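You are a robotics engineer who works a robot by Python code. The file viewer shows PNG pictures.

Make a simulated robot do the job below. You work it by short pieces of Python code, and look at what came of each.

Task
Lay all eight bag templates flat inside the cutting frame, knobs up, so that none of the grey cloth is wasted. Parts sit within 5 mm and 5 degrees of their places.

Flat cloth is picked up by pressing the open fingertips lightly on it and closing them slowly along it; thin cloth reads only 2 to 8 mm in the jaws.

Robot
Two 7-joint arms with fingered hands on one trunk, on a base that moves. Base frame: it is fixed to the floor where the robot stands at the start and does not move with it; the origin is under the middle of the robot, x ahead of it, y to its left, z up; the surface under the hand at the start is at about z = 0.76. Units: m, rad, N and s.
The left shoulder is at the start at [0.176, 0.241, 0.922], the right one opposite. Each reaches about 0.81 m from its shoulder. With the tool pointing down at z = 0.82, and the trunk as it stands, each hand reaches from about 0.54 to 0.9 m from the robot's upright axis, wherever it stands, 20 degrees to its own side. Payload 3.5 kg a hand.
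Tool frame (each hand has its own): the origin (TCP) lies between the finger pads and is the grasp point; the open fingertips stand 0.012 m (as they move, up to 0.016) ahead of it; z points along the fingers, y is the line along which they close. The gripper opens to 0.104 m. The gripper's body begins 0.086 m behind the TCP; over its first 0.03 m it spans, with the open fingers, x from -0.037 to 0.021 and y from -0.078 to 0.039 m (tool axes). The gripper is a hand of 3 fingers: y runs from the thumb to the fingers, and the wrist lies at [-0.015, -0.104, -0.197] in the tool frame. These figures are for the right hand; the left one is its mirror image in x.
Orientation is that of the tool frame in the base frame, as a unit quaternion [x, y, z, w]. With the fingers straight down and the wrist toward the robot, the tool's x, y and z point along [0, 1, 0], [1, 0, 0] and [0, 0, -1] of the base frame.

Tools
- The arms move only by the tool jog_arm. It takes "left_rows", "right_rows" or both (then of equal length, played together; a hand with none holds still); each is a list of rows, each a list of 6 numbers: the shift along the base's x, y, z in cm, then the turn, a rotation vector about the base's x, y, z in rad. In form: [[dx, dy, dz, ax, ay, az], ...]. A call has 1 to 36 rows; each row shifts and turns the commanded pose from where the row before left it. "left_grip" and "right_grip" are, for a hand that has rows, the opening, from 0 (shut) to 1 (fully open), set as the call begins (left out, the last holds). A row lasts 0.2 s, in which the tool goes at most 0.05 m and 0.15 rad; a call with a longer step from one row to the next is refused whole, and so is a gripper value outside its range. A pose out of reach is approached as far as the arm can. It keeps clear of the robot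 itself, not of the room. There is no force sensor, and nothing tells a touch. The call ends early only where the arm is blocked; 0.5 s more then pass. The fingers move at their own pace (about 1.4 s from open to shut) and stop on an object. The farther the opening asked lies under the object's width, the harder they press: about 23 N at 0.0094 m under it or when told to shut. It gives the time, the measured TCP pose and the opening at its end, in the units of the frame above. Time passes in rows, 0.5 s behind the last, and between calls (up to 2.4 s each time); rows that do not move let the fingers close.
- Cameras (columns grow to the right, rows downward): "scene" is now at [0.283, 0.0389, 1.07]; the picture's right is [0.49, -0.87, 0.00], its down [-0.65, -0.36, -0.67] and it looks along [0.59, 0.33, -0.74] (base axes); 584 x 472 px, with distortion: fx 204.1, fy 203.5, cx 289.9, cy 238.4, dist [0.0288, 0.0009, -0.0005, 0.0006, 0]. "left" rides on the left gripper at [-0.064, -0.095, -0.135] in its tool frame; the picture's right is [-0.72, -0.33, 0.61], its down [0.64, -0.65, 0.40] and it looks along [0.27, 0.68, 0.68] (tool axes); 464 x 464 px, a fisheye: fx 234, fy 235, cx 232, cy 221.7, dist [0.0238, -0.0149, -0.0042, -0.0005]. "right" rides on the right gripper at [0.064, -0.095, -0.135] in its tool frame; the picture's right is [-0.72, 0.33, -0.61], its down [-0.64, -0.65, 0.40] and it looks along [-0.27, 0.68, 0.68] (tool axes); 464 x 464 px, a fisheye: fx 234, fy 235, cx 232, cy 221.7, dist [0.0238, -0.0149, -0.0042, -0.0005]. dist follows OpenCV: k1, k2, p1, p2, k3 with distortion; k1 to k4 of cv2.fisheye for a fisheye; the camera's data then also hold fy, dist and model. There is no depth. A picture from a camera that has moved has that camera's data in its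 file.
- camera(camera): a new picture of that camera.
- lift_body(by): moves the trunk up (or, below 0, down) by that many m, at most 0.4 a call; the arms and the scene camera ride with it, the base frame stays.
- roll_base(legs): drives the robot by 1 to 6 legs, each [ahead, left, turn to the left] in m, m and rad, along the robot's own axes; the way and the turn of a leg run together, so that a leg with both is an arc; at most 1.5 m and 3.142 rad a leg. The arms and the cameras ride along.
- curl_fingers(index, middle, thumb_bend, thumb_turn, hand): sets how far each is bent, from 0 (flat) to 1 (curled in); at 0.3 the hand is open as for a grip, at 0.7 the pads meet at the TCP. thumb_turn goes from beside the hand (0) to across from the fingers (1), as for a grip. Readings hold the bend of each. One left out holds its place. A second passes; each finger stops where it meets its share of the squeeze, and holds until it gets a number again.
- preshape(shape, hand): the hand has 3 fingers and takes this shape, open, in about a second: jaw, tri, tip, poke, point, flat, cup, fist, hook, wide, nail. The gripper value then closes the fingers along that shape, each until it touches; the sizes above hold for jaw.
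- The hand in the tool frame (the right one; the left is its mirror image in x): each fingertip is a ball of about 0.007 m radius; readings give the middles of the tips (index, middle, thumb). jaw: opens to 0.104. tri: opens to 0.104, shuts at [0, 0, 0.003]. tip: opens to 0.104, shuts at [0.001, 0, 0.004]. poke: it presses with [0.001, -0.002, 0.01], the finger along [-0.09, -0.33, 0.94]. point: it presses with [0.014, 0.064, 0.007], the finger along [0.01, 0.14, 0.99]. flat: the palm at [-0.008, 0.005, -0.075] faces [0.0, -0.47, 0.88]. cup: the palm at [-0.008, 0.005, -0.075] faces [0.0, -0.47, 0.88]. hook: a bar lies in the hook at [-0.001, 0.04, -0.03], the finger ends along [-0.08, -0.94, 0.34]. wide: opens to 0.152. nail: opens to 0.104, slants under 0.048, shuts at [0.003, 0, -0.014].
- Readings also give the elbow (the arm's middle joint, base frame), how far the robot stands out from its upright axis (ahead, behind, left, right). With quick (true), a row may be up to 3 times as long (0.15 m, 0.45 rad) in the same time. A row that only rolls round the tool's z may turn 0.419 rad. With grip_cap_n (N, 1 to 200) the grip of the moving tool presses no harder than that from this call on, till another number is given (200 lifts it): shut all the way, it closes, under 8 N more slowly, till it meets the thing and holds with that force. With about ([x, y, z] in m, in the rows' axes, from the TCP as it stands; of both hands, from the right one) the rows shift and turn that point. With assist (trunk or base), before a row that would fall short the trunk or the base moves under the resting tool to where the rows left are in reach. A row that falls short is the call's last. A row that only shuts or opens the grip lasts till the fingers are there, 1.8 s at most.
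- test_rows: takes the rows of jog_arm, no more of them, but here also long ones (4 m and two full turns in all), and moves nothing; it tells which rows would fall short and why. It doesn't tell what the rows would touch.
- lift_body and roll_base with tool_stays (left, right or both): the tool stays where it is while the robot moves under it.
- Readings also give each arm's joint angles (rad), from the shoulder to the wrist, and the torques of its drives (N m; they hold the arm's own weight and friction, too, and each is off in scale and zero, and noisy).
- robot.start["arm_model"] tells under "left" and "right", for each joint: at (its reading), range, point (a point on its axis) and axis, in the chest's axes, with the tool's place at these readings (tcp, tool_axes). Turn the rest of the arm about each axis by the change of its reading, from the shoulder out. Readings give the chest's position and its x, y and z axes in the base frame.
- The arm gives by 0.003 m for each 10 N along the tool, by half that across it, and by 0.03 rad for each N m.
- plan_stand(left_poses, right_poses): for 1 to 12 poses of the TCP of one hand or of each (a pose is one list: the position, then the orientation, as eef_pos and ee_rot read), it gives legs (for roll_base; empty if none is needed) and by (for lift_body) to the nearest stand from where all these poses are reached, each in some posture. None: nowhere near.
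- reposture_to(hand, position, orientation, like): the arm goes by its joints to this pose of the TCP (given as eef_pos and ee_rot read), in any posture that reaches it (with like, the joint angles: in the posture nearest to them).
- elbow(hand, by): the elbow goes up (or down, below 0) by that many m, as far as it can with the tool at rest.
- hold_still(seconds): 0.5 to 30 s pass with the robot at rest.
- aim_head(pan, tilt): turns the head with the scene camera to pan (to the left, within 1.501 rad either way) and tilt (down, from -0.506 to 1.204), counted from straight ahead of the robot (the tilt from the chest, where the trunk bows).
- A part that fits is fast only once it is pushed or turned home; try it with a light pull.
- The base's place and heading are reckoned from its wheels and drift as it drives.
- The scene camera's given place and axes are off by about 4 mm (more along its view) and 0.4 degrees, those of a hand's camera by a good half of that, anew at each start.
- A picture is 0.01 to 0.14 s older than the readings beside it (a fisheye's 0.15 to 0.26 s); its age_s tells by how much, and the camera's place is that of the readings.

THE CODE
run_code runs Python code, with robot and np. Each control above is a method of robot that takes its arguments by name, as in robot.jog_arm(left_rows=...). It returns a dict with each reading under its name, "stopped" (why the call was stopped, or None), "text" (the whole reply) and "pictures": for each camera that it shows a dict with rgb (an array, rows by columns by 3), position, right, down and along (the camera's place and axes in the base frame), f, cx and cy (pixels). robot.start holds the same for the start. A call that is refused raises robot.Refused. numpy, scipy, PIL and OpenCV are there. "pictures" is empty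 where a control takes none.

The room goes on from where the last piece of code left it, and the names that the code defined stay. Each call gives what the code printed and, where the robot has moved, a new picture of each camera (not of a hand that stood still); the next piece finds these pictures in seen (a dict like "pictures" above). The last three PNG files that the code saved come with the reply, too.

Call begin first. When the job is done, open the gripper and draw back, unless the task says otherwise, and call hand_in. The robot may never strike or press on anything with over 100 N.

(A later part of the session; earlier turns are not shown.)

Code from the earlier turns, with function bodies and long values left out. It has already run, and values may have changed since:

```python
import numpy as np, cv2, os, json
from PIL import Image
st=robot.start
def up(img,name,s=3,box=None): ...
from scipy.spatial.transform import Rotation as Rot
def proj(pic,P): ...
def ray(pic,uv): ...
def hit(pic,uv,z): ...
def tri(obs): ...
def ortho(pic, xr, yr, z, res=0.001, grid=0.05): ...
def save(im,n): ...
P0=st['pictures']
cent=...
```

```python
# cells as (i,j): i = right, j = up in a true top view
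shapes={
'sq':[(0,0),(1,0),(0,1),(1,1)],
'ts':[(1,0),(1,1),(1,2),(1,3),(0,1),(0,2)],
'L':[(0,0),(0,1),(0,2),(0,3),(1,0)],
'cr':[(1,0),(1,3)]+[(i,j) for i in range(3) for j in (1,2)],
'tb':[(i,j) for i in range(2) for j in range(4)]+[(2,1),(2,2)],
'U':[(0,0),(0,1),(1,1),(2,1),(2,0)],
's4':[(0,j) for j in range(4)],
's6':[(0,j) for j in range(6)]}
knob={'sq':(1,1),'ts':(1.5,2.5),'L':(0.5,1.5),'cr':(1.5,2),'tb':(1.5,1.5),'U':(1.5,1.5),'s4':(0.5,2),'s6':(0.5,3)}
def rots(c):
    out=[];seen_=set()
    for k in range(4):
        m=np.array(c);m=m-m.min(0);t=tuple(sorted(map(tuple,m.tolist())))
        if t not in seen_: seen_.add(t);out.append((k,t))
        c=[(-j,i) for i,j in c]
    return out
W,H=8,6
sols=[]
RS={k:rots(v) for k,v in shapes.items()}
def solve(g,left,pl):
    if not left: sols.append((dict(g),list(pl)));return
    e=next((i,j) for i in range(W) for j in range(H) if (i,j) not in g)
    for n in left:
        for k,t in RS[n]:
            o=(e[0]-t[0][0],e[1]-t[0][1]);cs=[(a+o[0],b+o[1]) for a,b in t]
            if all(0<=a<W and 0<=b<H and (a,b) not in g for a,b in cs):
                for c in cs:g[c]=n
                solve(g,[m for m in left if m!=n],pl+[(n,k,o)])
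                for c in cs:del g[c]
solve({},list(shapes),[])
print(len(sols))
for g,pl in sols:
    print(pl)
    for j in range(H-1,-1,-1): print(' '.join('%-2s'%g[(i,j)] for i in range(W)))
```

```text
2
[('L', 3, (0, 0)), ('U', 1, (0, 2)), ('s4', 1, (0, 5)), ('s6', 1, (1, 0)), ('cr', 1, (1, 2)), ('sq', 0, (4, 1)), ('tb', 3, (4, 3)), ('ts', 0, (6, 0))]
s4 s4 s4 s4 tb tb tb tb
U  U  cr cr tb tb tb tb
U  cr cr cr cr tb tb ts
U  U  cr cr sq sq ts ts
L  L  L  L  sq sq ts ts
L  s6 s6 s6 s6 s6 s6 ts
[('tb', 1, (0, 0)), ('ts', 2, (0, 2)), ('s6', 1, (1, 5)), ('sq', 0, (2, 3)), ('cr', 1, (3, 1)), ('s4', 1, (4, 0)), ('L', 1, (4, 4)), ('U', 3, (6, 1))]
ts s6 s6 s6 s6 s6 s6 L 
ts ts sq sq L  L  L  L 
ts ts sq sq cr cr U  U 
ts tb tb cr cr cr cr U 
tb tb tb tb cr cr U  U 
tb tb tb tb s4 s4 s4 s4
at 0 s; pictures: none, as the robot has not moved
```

```python
AM=st['arm_model']
def fk(hand,q,cp,cR,pts=False):
    m=AM[hand];T=np.eye(4);P=[]
    for i in range(7):
        a=np.array(m['axis'][i]);a=a/np.linalg.norm(a);p=np.array(m['point'][i])
        R=Rot.from_rotvec(a*(q[i]-m['at'][i])).as_matrix()
        Ti=np.eye(4);Ti[:3,:3]=R;Ti[:3,3]=p-R@p
        P.append(T[:3,:3]@p+T[:3,3])
        T=T@Ti
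    tcp=T[:3,:3]@np.array(m['tcp'])+T[:3,3];Rt=T[:3,:3]@np.array(m['tool_axes']).T
    if pts: return cp+cR@tcp,cR@Rt,np.array([cp+cR@p for p in P])
    return cp+cR@tcp,cR@Rt
def chest(r): return np.array(r['chest position']),np.array(r['chest axes']).T
for h in ['left','right']:
    print(fk(h,st[h+'_joint angles'],*chest(st),pts=True))
LOG=[]
def show(r,keys=None):
    global last
    last=r
    for k in keys or ['stopped','time','left_eef_pos','left_ee_rot','left_grip_width','left_joint angles','left_elbow','right_eef_pos','right_ee_rot','right_grip_width','right_joint angles','right_elbow','trunk travel left (down, up)','robot x, y, heading','stands out','chest position','chest axes']:
        print(k,r.get(k))
r=robot.lift_body(by=0.15)
print(r['text']);last=r
```

```text
(array([0.40067008, 0.40203544, 1.06256216]), array([[-1.38249850e-03,  9.99969655e-01,  1.43045214e-03],
       [ 9.99999360e-01,  1.34916880e-03,  8.32716053e-05],
       [ 1.34240543e-04,  1.43084344e-03, -9.99970397e-01]]), array([[0.176368  , 0.1734    , 0.922616  ],
       [0.176368  , 0.2404    , 0.922616  ],
       [0.16500854, 0.32560613, 0.95106923],
       [0.15273381, 0.51811984, 1.04148777],
       [0.19869167, 0.50237959, 1.12144785],
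       [0.29593336, 0.41698394, 1.25968057],
       [0.32915582, 0.41703793, 1.21578133]]))
(array([ 0.56202114, -0.00880744,  1.02695961]), array([[ 1.23619827e-03,  9.99974184e-01, -8.19899657e-04],
       [ 9.99999047e-01, -1.23664690e-03, -6.13142720e-04],
       [-6.14182969e-04, -8.19140909e-04, -9.99974760e-01]]), array([[ 0.176368  , -0.1736    ,  0.922616  ],
       [ 0.176368  , -0.2406    ,  0.922616  ],
       [ 0.25577873, -0.25371254,  0.96398967],
       [ 0.43823039, -0.25883713,  1.07379619],
       [ 0.46173879, -0.18780602,  1.13016726],
       [ 0.45769632, -0.02365718,  1.22437033],
       [ 0.49070578, -0.02372508,  1.18036545]]))
time: 2.4
left_eef_pos: [0.3996, 0.4025, 1.2117]
left_ee_rot: [0.708, 0.706, -0.002, 0.001]
left_grip_width: 0.1035
left_shape: jaw
left_bend: [0.3, 0.3, 0.3, 0.97]
left_fingertips: [[-0.0063, 0.0582, 0.0022], [0.0106, 0.0586, 0.0032], [-0.0005, -0.059, 0.0017]]
left_joint angles: [0.527, 2.084, 0.501, 1.726, 2.056, -1.571, 0.379]
left_joint torques: [3.56, 8.65, 4.23, -2.04, -0.08, 0.44, 0.0]
left_elbow: [0.0893, 0.4963, 1.2362]
right_eef_pos: [0.5625, -0.0094, 1.1759]
right_ee_rot: [0.707, 0.708, 0.001, 0.0]
right_grip_width: 0.1037
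right_shape: jaw
right_bend: [0.3, 0.3, 0.3, 0.97]
right_fingertips: [[0.0064, 0.0585, 0.0027], [-0.0109, 0.0595, 0.0038], [-0.0006, -0.0594, 0.0021]]
right_joint angles: [2.381, 0.131, -1.325, 1.232, -1.735, 1.758, -2.065]
right_joint torques: [13.51, 1.27, 5.65, -1.74, -0.39, -0.21, -0.03]
right_elbow: [0.3616, -0.2522, 1.2405]
trunk travel left (down, up): [-0.175, 0.579]
robot x, y, heading: [0.0002, -0.0014, 0.003]
stands out: [0.638, 0.24, 0.57, 0.322]
chest position: [0.0907, 0.0009, 1.0802]
chest axes: [[0.9683, 0.0, -0.2496], [0.0, 1.0, 0.0], [0.2496, 0.0, 0.9683]]
head pan, tilt: [0.508, 0.834]
at 2 s; pictures: scene, right, left
```

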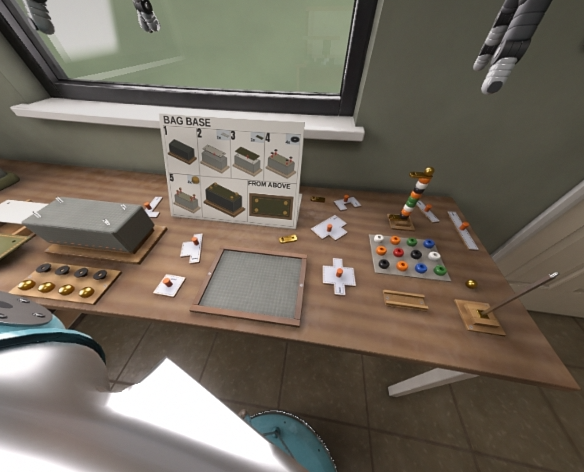

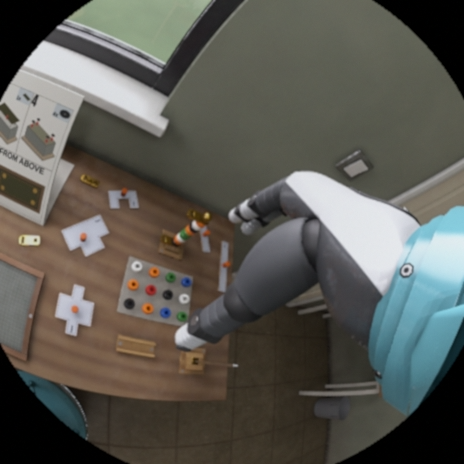

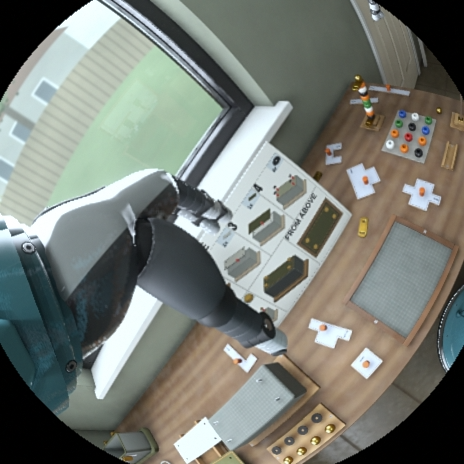

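```python
P1=dict(seen)
up(P1['scene']['rgb'],'a.png',3)
up(P1['right']['rgb'],'b.png',3)
up(P1['left']['rgb'],'c.png',3)
from scipy.optimize import least_squares
R0=np.array([[0,1,0],[1,0,0],[0,0,-1]],float)  # columns: tool x,y,z
def Rz(a): return Rot.from_rotvec([0,0,a]).as_matrix()
def Rdown(yaw_deg): return Rz(np.radians(yaw_deg))@R0
_AX={h:np.array(AM[h]['axis'])/np.linalg.norm(AM[h]['axis'],axis=1,keepdims=True) for h in AM}
_PT={h:np.array(AM[h]['point']) for h in AM}
def rod(a,t):
    K=np.array([[0,-a[2],a[1]],[a[2],0,-a[0]],[-a[1],a[0],0]]);return np.eye(3)+np.sin(t)*K+(1-np.cos(t))*K@K
def fkj(hand,q,cp,cR):
    m=AM[hand];R=cR.copy();t=cp.copy();Ps=[];As=[]
    for i in range(7):
        a=_AX[hand][i];p=_PT[hand][i];Ri=rod(a,q[i]-m['at'][i])
        Ps.append(R@p+t);As.append(R@a)
        t=R@(p-Ri@p)+t;R=R@Ri
    tcp=R@np.array(m['tcp'])+t;Rt=R@np.array(m['tool_axes']).T
    Ps=np.array(Ps);As=np.array(As)
    J=np.vstack([np.cross(As,tcp-Ps).T,As.T])
    return tcp,Rt,Ps,J
def ik(hand,p,R,cp,cR,q0,it=60,marg=0.05):
    rg=np.array(AM[hand]['range']);lo=rg[:,0]+marg;hi=rg[:,1]-marg;q=np.clip(np.array(q0,float),lo,hi)
    Wt=np.array([1,1,1,.3,.3,.3])
    for k in range(it):
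        t,Rt,Ps,J=fkj(hand,q,cp,cR)
        e=np.r_[p-t,Rot.from_matrix(R@Rt.T).as_rotvec()]*Wt
        if np.linalg.norm(e)<3e-4: return q,True,Ps
        J=J*Wt[:,None]
        for _ in range(3):
            dq=J.T@np.linalg.solve(J@J.T+1e-4*np.eye(6),e)
            bl=((q<=lo+1e-9)&(dq<0))|((q>=hi-1e-9)&(dq>0))
            if not bl.any():break
            J=J*(~bl)
        dq*=min(1,0.4/max(np.abs(dq).max(),1e-9));q=np.clip(q+dq,lo,hi)
    return q,False,Ps
TH=np.radians(20.5)
def uv2xy(u,v): return np.array([u*np.cos(TH)-v*np.sin(TH),u*np.sin(TH)+v*np.cos(TH)])
def xy2uv(p): return np.array([p[0]*np.cos(TH)+p[1]*np.sin(TH),-p[0]*np.sin(TH)+p[1]*np.cos(TH)])
cp,cR=chest(last)
def yawrange(hand,p,cp,cR,q0,y0=0):
    q,ok,Ps=ik(hand,p,Rdown(y0),cp,cR,q0,200)
    if not ok: return None
    out=[]
    for s in(-1,1):
        qq=q;y=y0
        while abs(y-y0)<200:
            q2,ok,_=ik(hand,p,Rdown(y+s*5),cp,cR,qq)
            if not ok:break
            qq=q2;y+=s*5
        out.append(y)
    return out,np.round(q,2),np.round(Ps[3],2)
for n,c in list(cent.items())+[('frame',(0.39,0.26))]:
    for h in['left','right']:
        print(n,h,yawrange(h,np.array([*c,0.785]),cp,cR,last[h+'_joint angles'],20))
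```

```text
sq left None
sq right None
ts left ([-180, 220], array([-0.04,  0.57,  0.66,  2.27,  0.63, -1.58,  0.23]), array([0.06, 0.42, 0.83]))
ts right None
L left ([0, 125], array([ 0.59,  1.  ,  0.53,  0.92,  0.87, -1.24, -0.51]), array([0.18, 0.5 , 0.94]))
L right None
cr left None
cr right ([-60, 70], array([ 1.72,  0.14, -1.77,  1.77, -2.37,  1.26, -1.67]), array([ 0.41, -0.25,  1.04]))
tb left None
tb right None
U left None
U right None
s4 left None
s4 right None
s6 left None
s6 right None
frame left None
frame right None
at 2 s; pictures: a.png, b.png, c.png
```

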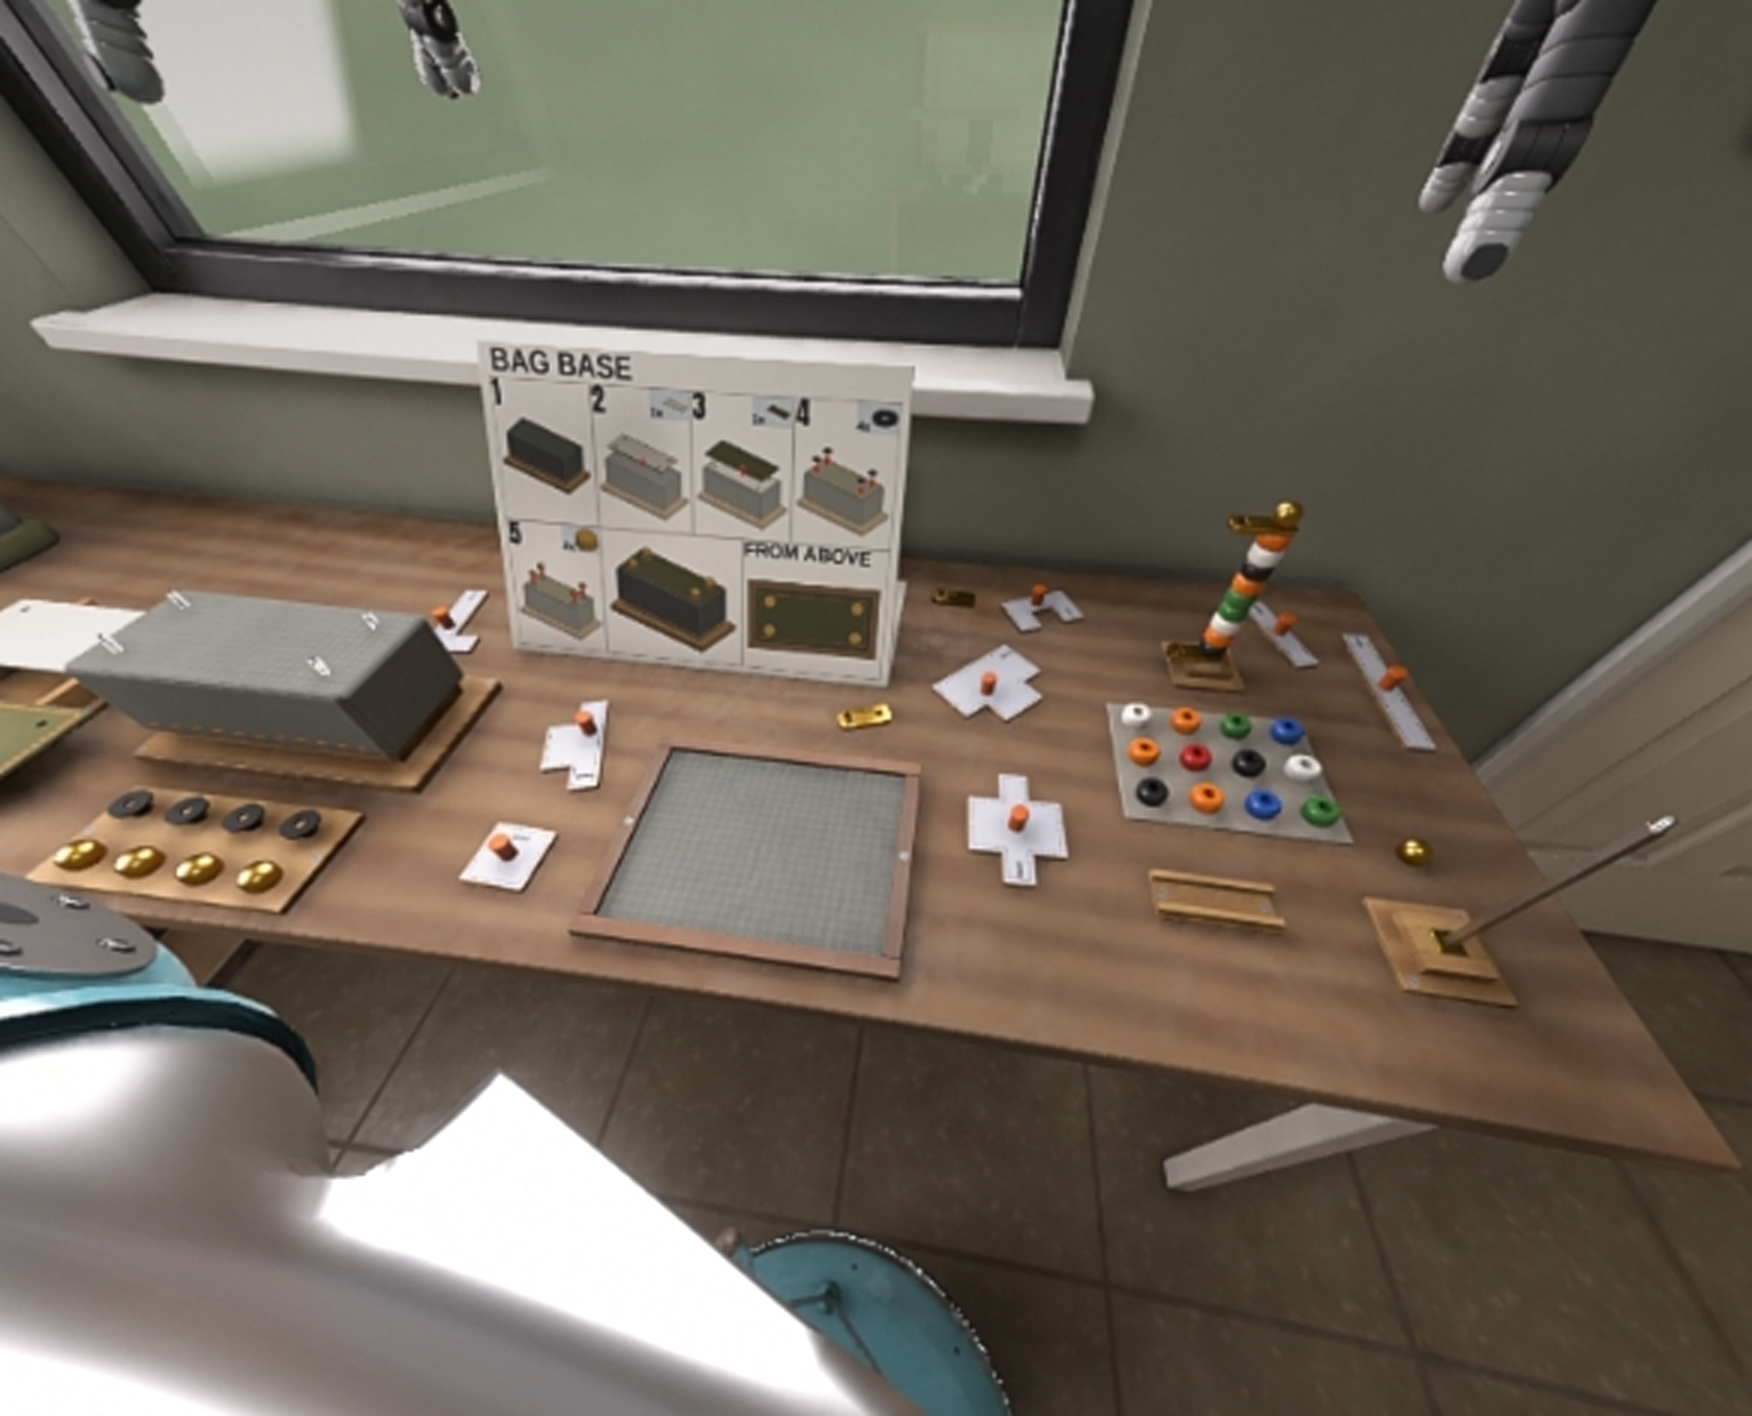

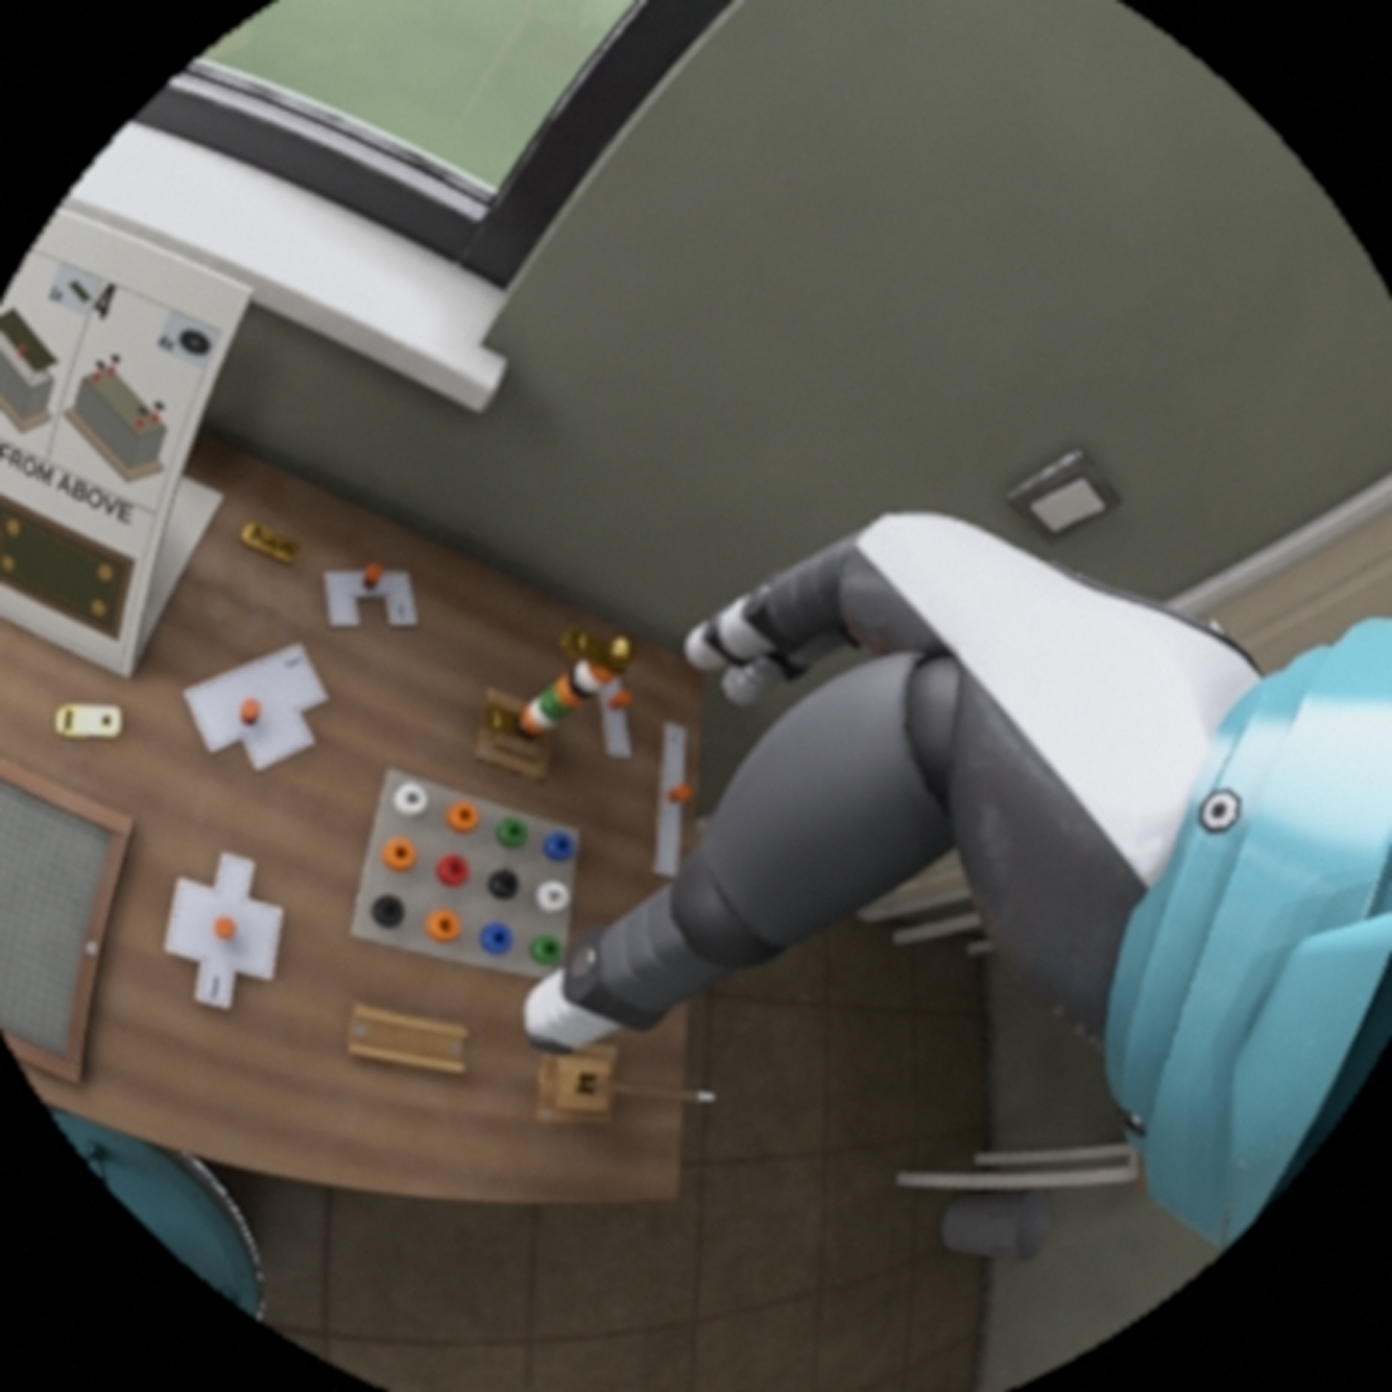

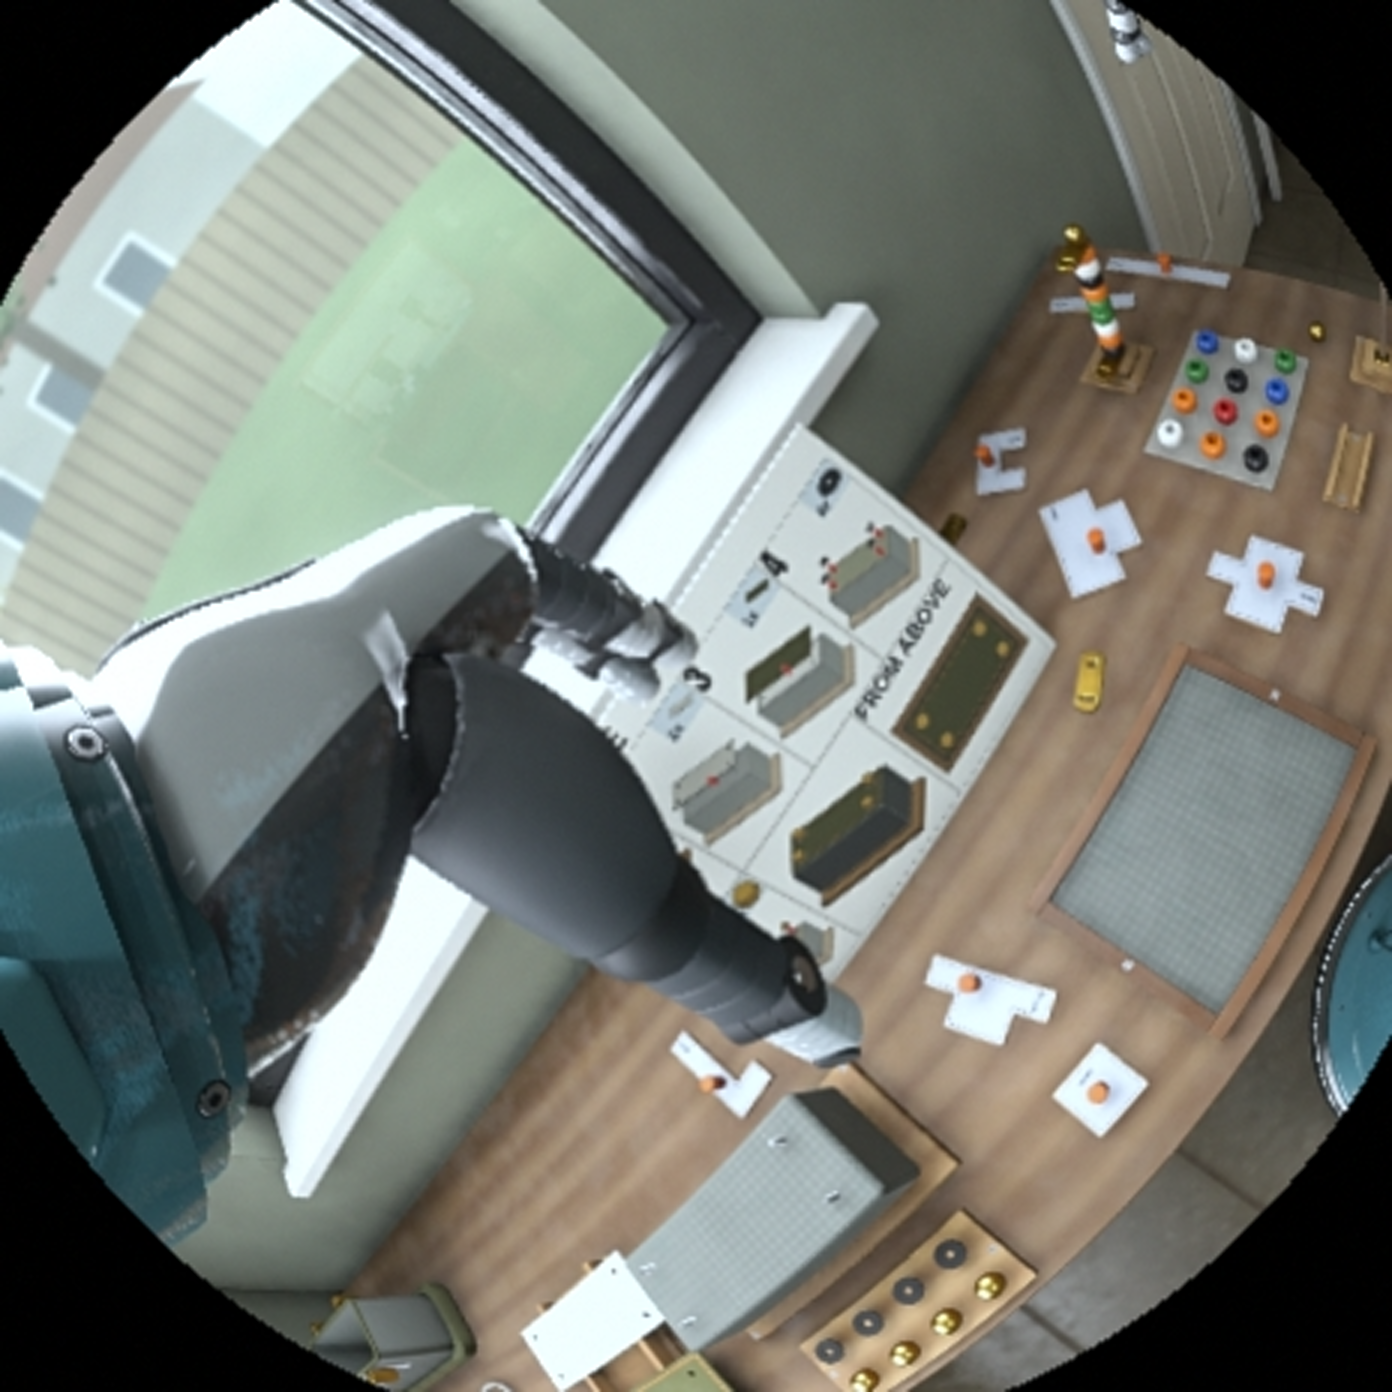

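```python
PP={'s0':P0['scene'],'l0':P0['left'],'r0':P0['right'],'s1':P1['scene'],'l1':P1['left'],'r1':P1['right']}
feat={'sticktop':[('r0',(900,1100)),('r1',(714,1097)),('s1',(1672,820))],
'beadtop':[('s0',(1418,328)),('l0',(1017,102)),('r0',(759,541)),('s1',(1288,515)),('l1',(1075,237)),('r1',(620,650))],
'beadtab':[('s0',(1323,352)),('r0',(692,522)),('s1',(1230,521)),('r1',(563,640))],
'boardTR':[('s0',(866,123)),('l0',(680,289)),('r0',(335,72)),('s1',(913,367)),('l1',(800,423)),('r1',(252,288))],
'boardTL':[('s0',(238,97)),('s1',(478,341))],
'boardBL':[('s0',(345,568)),('s1',(516,652)),('l0',(778,925))],
'boardBR':[('s0',(838,612)),('l0',(1016,558)),('r0',(122,574)),('s1',(888,686)),('l1',(1056,645)),('r1',(131,677))],
'bagTopBackR':[('s0',(150,487)),('s1',(425,617)),('l0',(665,1112)),('l1',(790,1094))],
'bagTopFrontR':[('s1',(342,699)),('l0',(767,1245)),('l1',(880,1191))],
'bagpinBR':[('s0',(35,474)),('s1',(363,614)),('l0',(632,1168)),('l1',(768,1140))],
'Lknob':[('s0',(243,520)),('s1',(438,613)),('l0',(595,1089)),('l1',(707,1083))],
'tsknob':[('s0',(402,643)),('s1',(583,718)),('l0',(900,979)),('l1',(968,982))],
'sqknob':[('s0',(216,814)),('s1',(497,842)),('l0',(1069,1129)),('l1',(1099,1093))],
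'crknob':[('s0',(1016,768)),('l0',(1270,455)),('r0',(230,900)),('s1',(1019,811)),('l1',(1266,568)),('r1',(224,927))],
'tbknob':[('s0',(975,596)),('l0',(1057,428)),('r0',(273,614)),('s1',(988,677)),('l1',(1094,535)),('r1',(250,707))],
'Uknob':[('s0',(1045,494)),('l0',(930,350)),('r0',(430,466)),('s1',(1039,589)),('l1',(982,450)),('r1',(374,571))],
's4knob':[('s0',(1374,524)),('s1',(1288,618)),('r1',(623,696))],
's6knob':[('s0',(1540,587)),('s1',(1397,672)),('r1',(685,792)),('l1',(1163,257))],
'tableFR':[('s1',(1742,1165)),('r0',(793,1222)),('r1',(678,1198))],
'tableBR':[('s0',(1455,505)),('s1',(1355,592)),('r1',(704,657))],
'sillR':[('s0',(1118,196)),('l0',(779,186)),('r0',(608,212)),('s1',(1091,383)),('l1',(862,304)),('r1',(506,360))],
'screwR':[('s0',(843,835)),('l0',(1293,603)),('r0',(50,928)),('s1',(903,856)),('l1',(1274,694)),('r1',(91,947))],
'screwL':[('s0',(440,786)),('l0',(1111,958)),('s1',(628,820)),('l1',(1127,964))],
}
F={}
for name,obs in feat.items():
    p,e=tri([(PP[c],(np.array(uv)+0.5)/3-0.5) for c,uv in obs]);F[name]=p
    print(name,p.round(4),'uv',xy2uv(p).round(3),'err',np.abs(e).max())
def chest_at(z):
    # interpolate from two readings
    s=(z-0.9314)/(1.0802-0.9314)
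    b=np.radians(26.05+(14.45-26.05)*s);x=0.1584+(0.0907-0.1584)*s
    return np.array([x,0,z]),Rot.from_rotvec([0,b,0]).as_matrix()
qR=np.array([1.2,0.5,-1.2,1.5,-1.5,1.4,-0.5])
rng=np.random.default_rng(0)
for z in (0.93,1.08):
    cp,cR=chest_at(z);print('chest',z)
    for y in (0.1,0,-0.1,-0.24,-0.4):
        row=[]
        for x in (0.4,0.45,0.5,0.55,0.6,0.7,0.8):
            o=None
            for q0 in (last['right_joint angles'],[0.6,1,-0.5,1.5,-0.9,1.3,0.5]):
                o=yawrange('right',np.array([x,y,0.785]),cp,cR,q0,0)
                if o:break
            row.append(str(o[0]) if o else '-')
        print(y,row)
```

```text
sticktop [ 0.5622 -0.235   0.9397] uv [ 0.444 -0.417] err 4.03
beadtop [ 0.7945 -0.0333  0.9485] uv [ 0.732 -0.309] err 2.61
beadtab [0.7745 0.005  0.9399] uv [ 0.727 -0.267] err 1.06
boardTR [0.7438 0.2996 1.0269] uv [0.802 0.02 ] err 2.49
boardTL [0.593  0.6866 1.029 ] uv [0.796 0.435] err 0.08
boardBL [0.4241 0.5054 0.8506] uv [0.574 0.325] err 17.49
boardBR [0.6066 0.2469 0.767 ] uv [0.655 0.019] err 1.12
bagTopBackR [0.387 0.605 0.874] uv [0.574 0.431] err 1.45
bagTopFrontR [0.292  0.5757 0.8682] uv [0.475 0.437] err 0.52
bagpinBR [0.3582 0.6293 0.8887] uv [0.556 0.464] err 1.38
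Lknob [0.4458 0.7336 0.7884] uv [0.675 0.531] err 0.93
tsknob [0.4069 0.4705 0.792 ] uv [0.546 0.298] err 0.73
sqknob [0.2766 0.4266 0.792 ] uv [0.409 0.303] err 0.61
crknob [0.5092 0.0702 0.7907] uv [ 0.502 -0.113] err 1.04
tbknob [0.6488 0.1532 0.7908] uv [ 0.661 -0.084] err 1.07
Uknob [0.8144 0.1568 0.7939] uv [ 0.818 -0.138] err 0.96
s4knob [ 0.8912 -0.0967  0.7937] uv [ 0.801 -0.403] err 1.11
s6knob [ 0.8504 -0.1999  0.7928] uv [ 0.727 -0.485] err 1.14
tableFR [ 0.5027 -0.379   0.757 ] uv [ 0.338 -0.531] err 4.84
tableBR [ 1.0482 -0.1753  0.7549] uv [ 0.92  -0.531] err 2.69
sillR [0.8823 0.1689 0.9897] uv [ 0.886 -0.151] err 4.5
screwR [0.4337 0.1396 0.7721] uv [ 0.455 -0.021] err 0.82
screwL [0.3474 0.362  0.7752] uv [0.452 0.217] err 0.84
chest 0.93
0.1 ['[-25, 95]', '[-40, 85]', '[-45, 80]', '[-45, 70]', '[-40, 65]', '[-20, 45]', '-']
0 ['[-200, 10]', '[-200, 80]', '[-200, 75]', '[-200, 70]', '[-100, 60]', '[-65, 45]', '[-15, 25]']
-0.1 ['-', '-', '[-200, 65]', '[-200, 60]', '[-200, 55]', '[-95, 40]', '[-45, 25]']
-0.24 ['-', '-', '-', '[-200, 40]', '[-200, 35]', '[-120, 30]', '[-65, 15]']
-0.4 ['-', '[0, 15]', '[-200, 15]', '[-200, 15]', '[-160, 15]', '[-125, 10]', '[0, 25]']
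chest 1.08
0.1 ['[-40, 125]', '[-45, 80]', '[-45, 70]', '[-40, 65]', '[-25, 55]', '-', '-']
0 ['[-200, 95]', '[-200, 75]', '[-200, 70]', '[-95, 60]', '[-75, 55]', '[-35, 35]', '-']
-0.1 ['-', '[-200, 70]', '[-200, 60]', '[-200, 55]', '[-115, 45]', '[-60, 30]', '-']
-0.24 ['-', '[-200, 50]', '[-200, 45]', '[-200, 40]', '[-145, 35]', '[-85, 20]', '-']
-0.4 ['[-20, 100]', '[-200, 95]', '[-200, 15]', '[-200, 15]', '[-145, 15]', '[-85, 0]', '-']
at 2 s; pictures: none, as the robot has not moved
```

```python
r=robot.aim_head(pan=-1.45,tilt=0.6); A=r['pictures'].get('scene') or robot.camera(camera='scene')['pictures']['scene']
r=robot.aim_head(pan=1.5,tilt=0.6); B=r['pictures'].get('scene') or robot.camera(camera='scene')['pictures']['scene']
r=robot.aim_head(pan=-0.6,tilt=0.7); C=r['pictures'].get('scene') or robot.camera(camera='scene')['pictures']['scene']
up(A['rgb'],'a.png',2);up(B['rgb'],'b.png',2);up(C['rgb'],'c.png',2)
print(r['text'])
```

```text
time: 10.1
left_eef_pos: [0.4007, 0.4016, 1.2124]
left_ee_rot: [0.708, 0.706, -0.002, 0.001]
left_grip_width: 0.1035
left_shape: jaw
left_bend: [0.3, 0.3, 0.3, 0.97]
left_fingertips: [[-0.0063, 0.0582, 0.0022], [0.0106, 0.0586, 0.0032], [-0.0005, -0.059, 0.0017]]
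left_joint angles: [0.527, 2.084, 0.501, 1.726, 2.056, -1.571, 0.379]
left_joint torques: [2.93, 8.26, 4.19, -1.6, -0.14, 0.52, -0.01]
left_elbow: [0.0889, 0.495, 1.2381]
right_eef_pos: [0.5613, -0.0091, 1.1779]
right_ee_rot: [0.707, 0.708, 0.002, 0.0]
right_grip_width: 0.1037
right_shape: jaw
right_bend: [0.3, 0.3, 0.3, 0.97]
right_fingertips: [[0.0064, 0.0585, 0.0027], [-0.0109, 0.0595, 0.0038], [-0.0006, -0.0594, 0.0021]]
right_joint angles: [2.381, 0.131, -1.325, 1.234, -1.735, 1.759, -2.063]
right_joint torques: [13.12, 1.7, 5.47, -1.75, -0.41, -0.28, -0.01]
right_elbow: [0.3608, -0.2472, 1.246]
trunk travel left (down, up): [-0.175, 0.579]
robot x, y, heading: [0.0001, -0.0014, 0.003]
stands out: [0.638, 0.24, 0.57, 0.323]
chest position: [0.0905, 0.0009, 1.0803]
chest axes: [[0.9684, 0.0, -0.2495], [0.0, 1.0, 0.0], [0.2495, 0.0, 0.9684]]
head pan, tilt: [-0.599, 0.702]
at 10 s; pictures: scene, a.png, b.png, c.png
```

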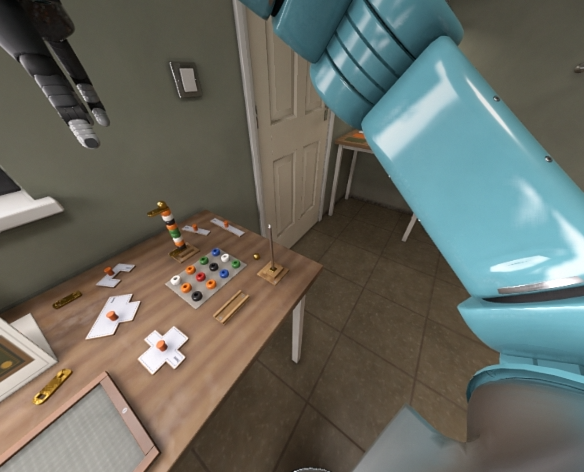

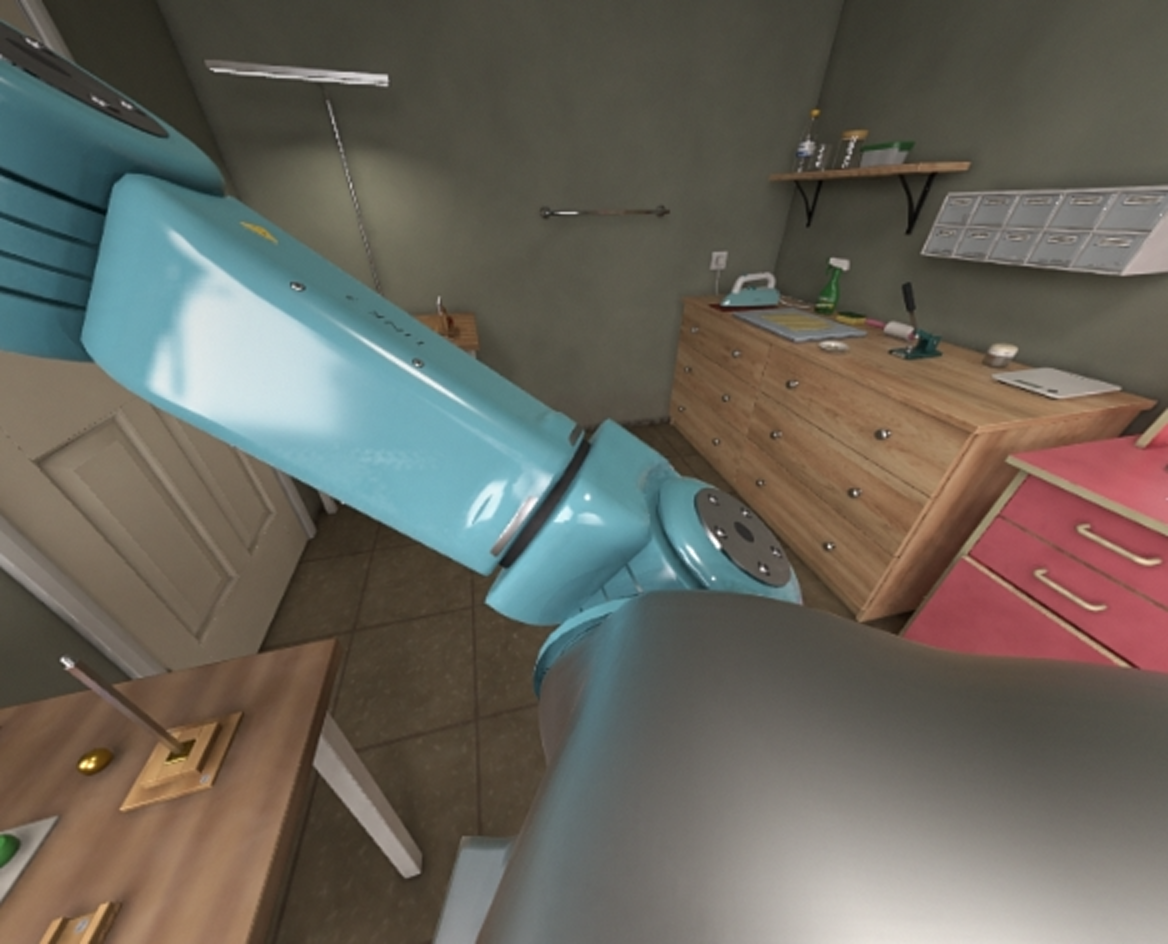

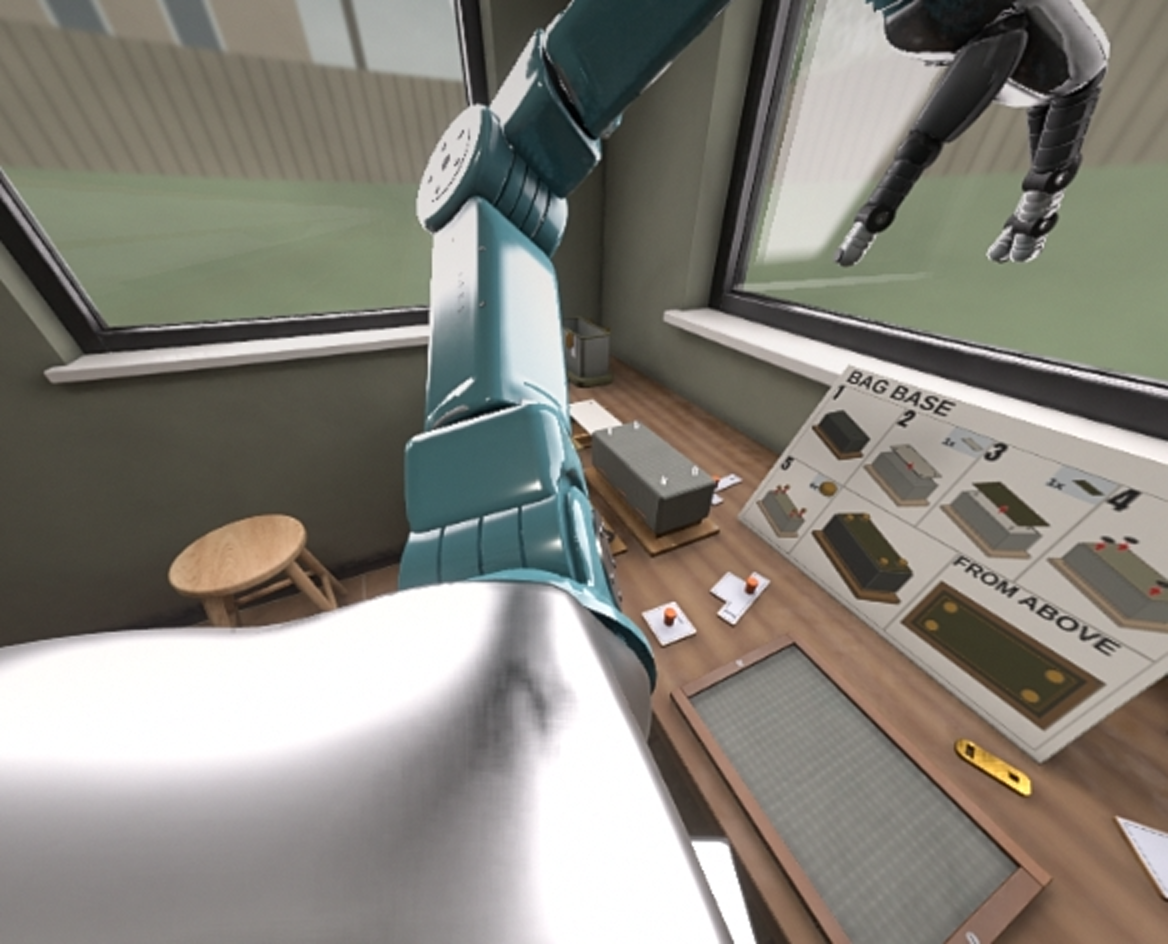

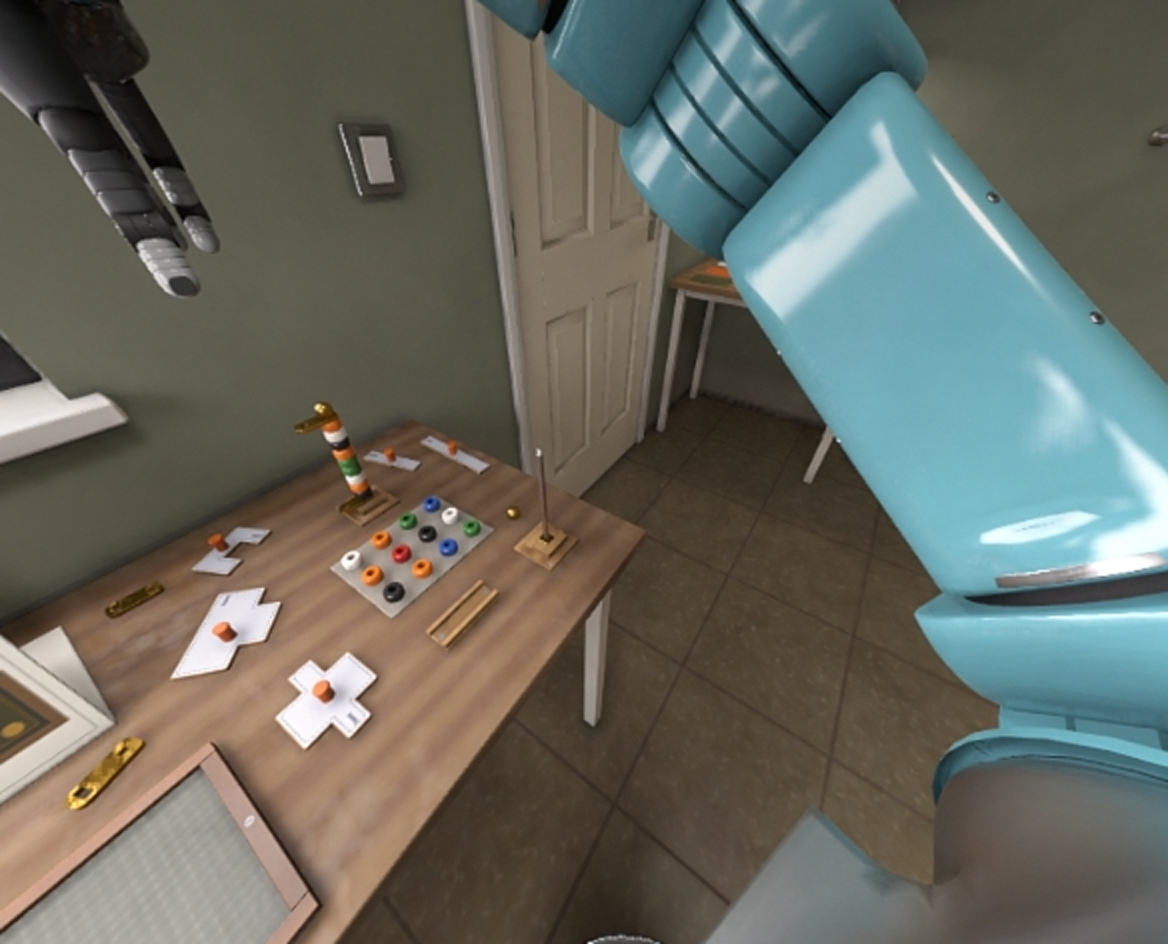

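```python
for n,pic,uv,z in [('cab corner',A,(862,622),0),('cab far',A,(670,420),0),('leg',A,(412,876),0),('leg',C,(592,724),0),('door1',C,(583,498),0),('door2',C,(640,440),0),('tab2leg',C,(660,430),0),('tab2leg',C,(806,482),0),('pink top',A,(1010,460),0.75),('pink',A,(905,635),0.1),('stool',B,(238,555),0.47),('stool near',B,(215,598),0.47),('wallL',B,(370,572),0)]:
    p=hit(pic,(np.array(uv)+.5)/2-.5,z)[0];print(n,p.round(2),xy2uv(p).round(2))
```

```text
cab corner [-0.74 -1.12  0.  ] [-1.08 -0.79]
cab far [-0.16 -2.65  0.  ] [-1.08 -2.43]
leg [ 0.54 -0.31  0.  ] [ 0.4  -0.48]
leg [ 0.53 -0.31  0.  ] [ 0.39 -0.48]
door1 [ 1.29 -0.81  0.  ] [ 0.92 -1.21]
door2 [ 1.49 -1.31  0.  ] [ 0.93 -1.75]
tab2leg [ 1.5  -1.46  0.  ] [ 0.89 -1.89]
tab2leg [ 0.8  -1.72  0.  ] [ 0.15 -1.89]
pink top [-0.71 -0.99  0.75] [-1.02 -0.68]
pink [-0.78 -1.    0.1 ] [-1.08 -0.67]
stool [-0.7   0.93  0.47] [-0.33  1.11]
stool near [-0.67  0.79  0.47] [-0.35  0.97]
wallL [-0.63  1.29  0.  ] [-0.13  1.43]
at 10 s; pictures: none, as the robot has not moved
```

```python
def pose2(r): return np.array(r['robot x, y, heading'])
def drive_to(u,v,hd_deg=20.5,turn_first=False):
    global last
    x,y,h=pose2(last);t=uv2xy(u,v);dh=np.radians(hd_deg)-h
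    d=t-np.array([x,y]);legs=[]
    hh=h
    if turn_first and abs(dh)>0.004: legs.append([0,0,float(dh)]);hh=h+dh
    loc=Rz(-hh)[:2,:2]@d
    if np.linalg.norm(loc)>0.002: legs.append([float(loc[0]),float(loc[1]),0])
    if not turn_first and abs(dh)>0.004: legs.append([0,0,float(dh)])
    r=robot.roll_base(legs=legs);last=r
    print('drive',legs,r['stopped'],r['robot x, y, heading'],xy2uv(pose2(r)).round(3))
    return r
last=r
r=drive_to(-0.08,0.098)
r=robot.aim_head(pan=0,tilt=0.75);last=r
print(r['text'])
```

```text
drive [[-0.1091580748513863, 0.06550505255144401, 0], [0, 0, 0.35479249665883755]] None [-0.1066, 0.0636, 0.355] [-0.078  0.097]
time: 14.2
left_eef_pos: [0.1274, 0.5798, 1.2115]
left_ee_rot: [0.571, 0.821, -0.001, 0.001]
left_grip_width: 0.1035
left_shape: jaw
left_bend: [0.3, 0.3, 0.3, 0.97]
left_fingertips: [[-0.0063, 0.0582, 0.0022], [0.0106, 0.0586, 0.0032], [-0.0005, -0.059, 0.0017]]
left_joint angles: [0.525, 2.086, 0.501, 1.726, 2.056, -1.569, 0.377]
left_joint torques: [3.14, 8.23, 4.44, -1.54, -0.12, 0.55, 0.0]
left_elbow: [-0.1954, 0.5627, 1.2355]
right_eef_pos: [0.4207, 0.2512, 1.1771]
right_ee_rot: [0.57, 0.822, 0.002, 0.0]
right_grip_width: 0.1037
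right_shape: jaw
right_bend: [0.3, 0.3, 0.3, 0.97]
right_fingertips: [[0.0064, 0.0585, 0.0027], [-0.0109, 0.0595, 0.0038], [-0.0006, -0.0594, 0.0021]]
right_joint angles: [2.381, 0.131, -1.325, 1.234, -1.735, 1.759, -2.063]
right_joint torques: [12.99, 1.72, 5.48, -1.78, -0.42, -0.35, 0.0]
right_elbow: [0.3186, -0.0448, 1.2437]
trunk travel left (down, up): [-0.175, 0.58]
robot x, y, heading: [-0.1066, 0.0635, 0.357]
stands out: [0.638, 0.24, 0.57, 0.323]
chest position: [-0.0242, 0.0952, 1.0805]
chest axes: [[0.9078, 0.337, -0.2495], [-0.348, 0.9375, 0.0], [0.2339, 0.0868, 0.9684]]
head pan, tilt: [-0.002, 0.749]
at 14 s; pictures: scene, right, left
```

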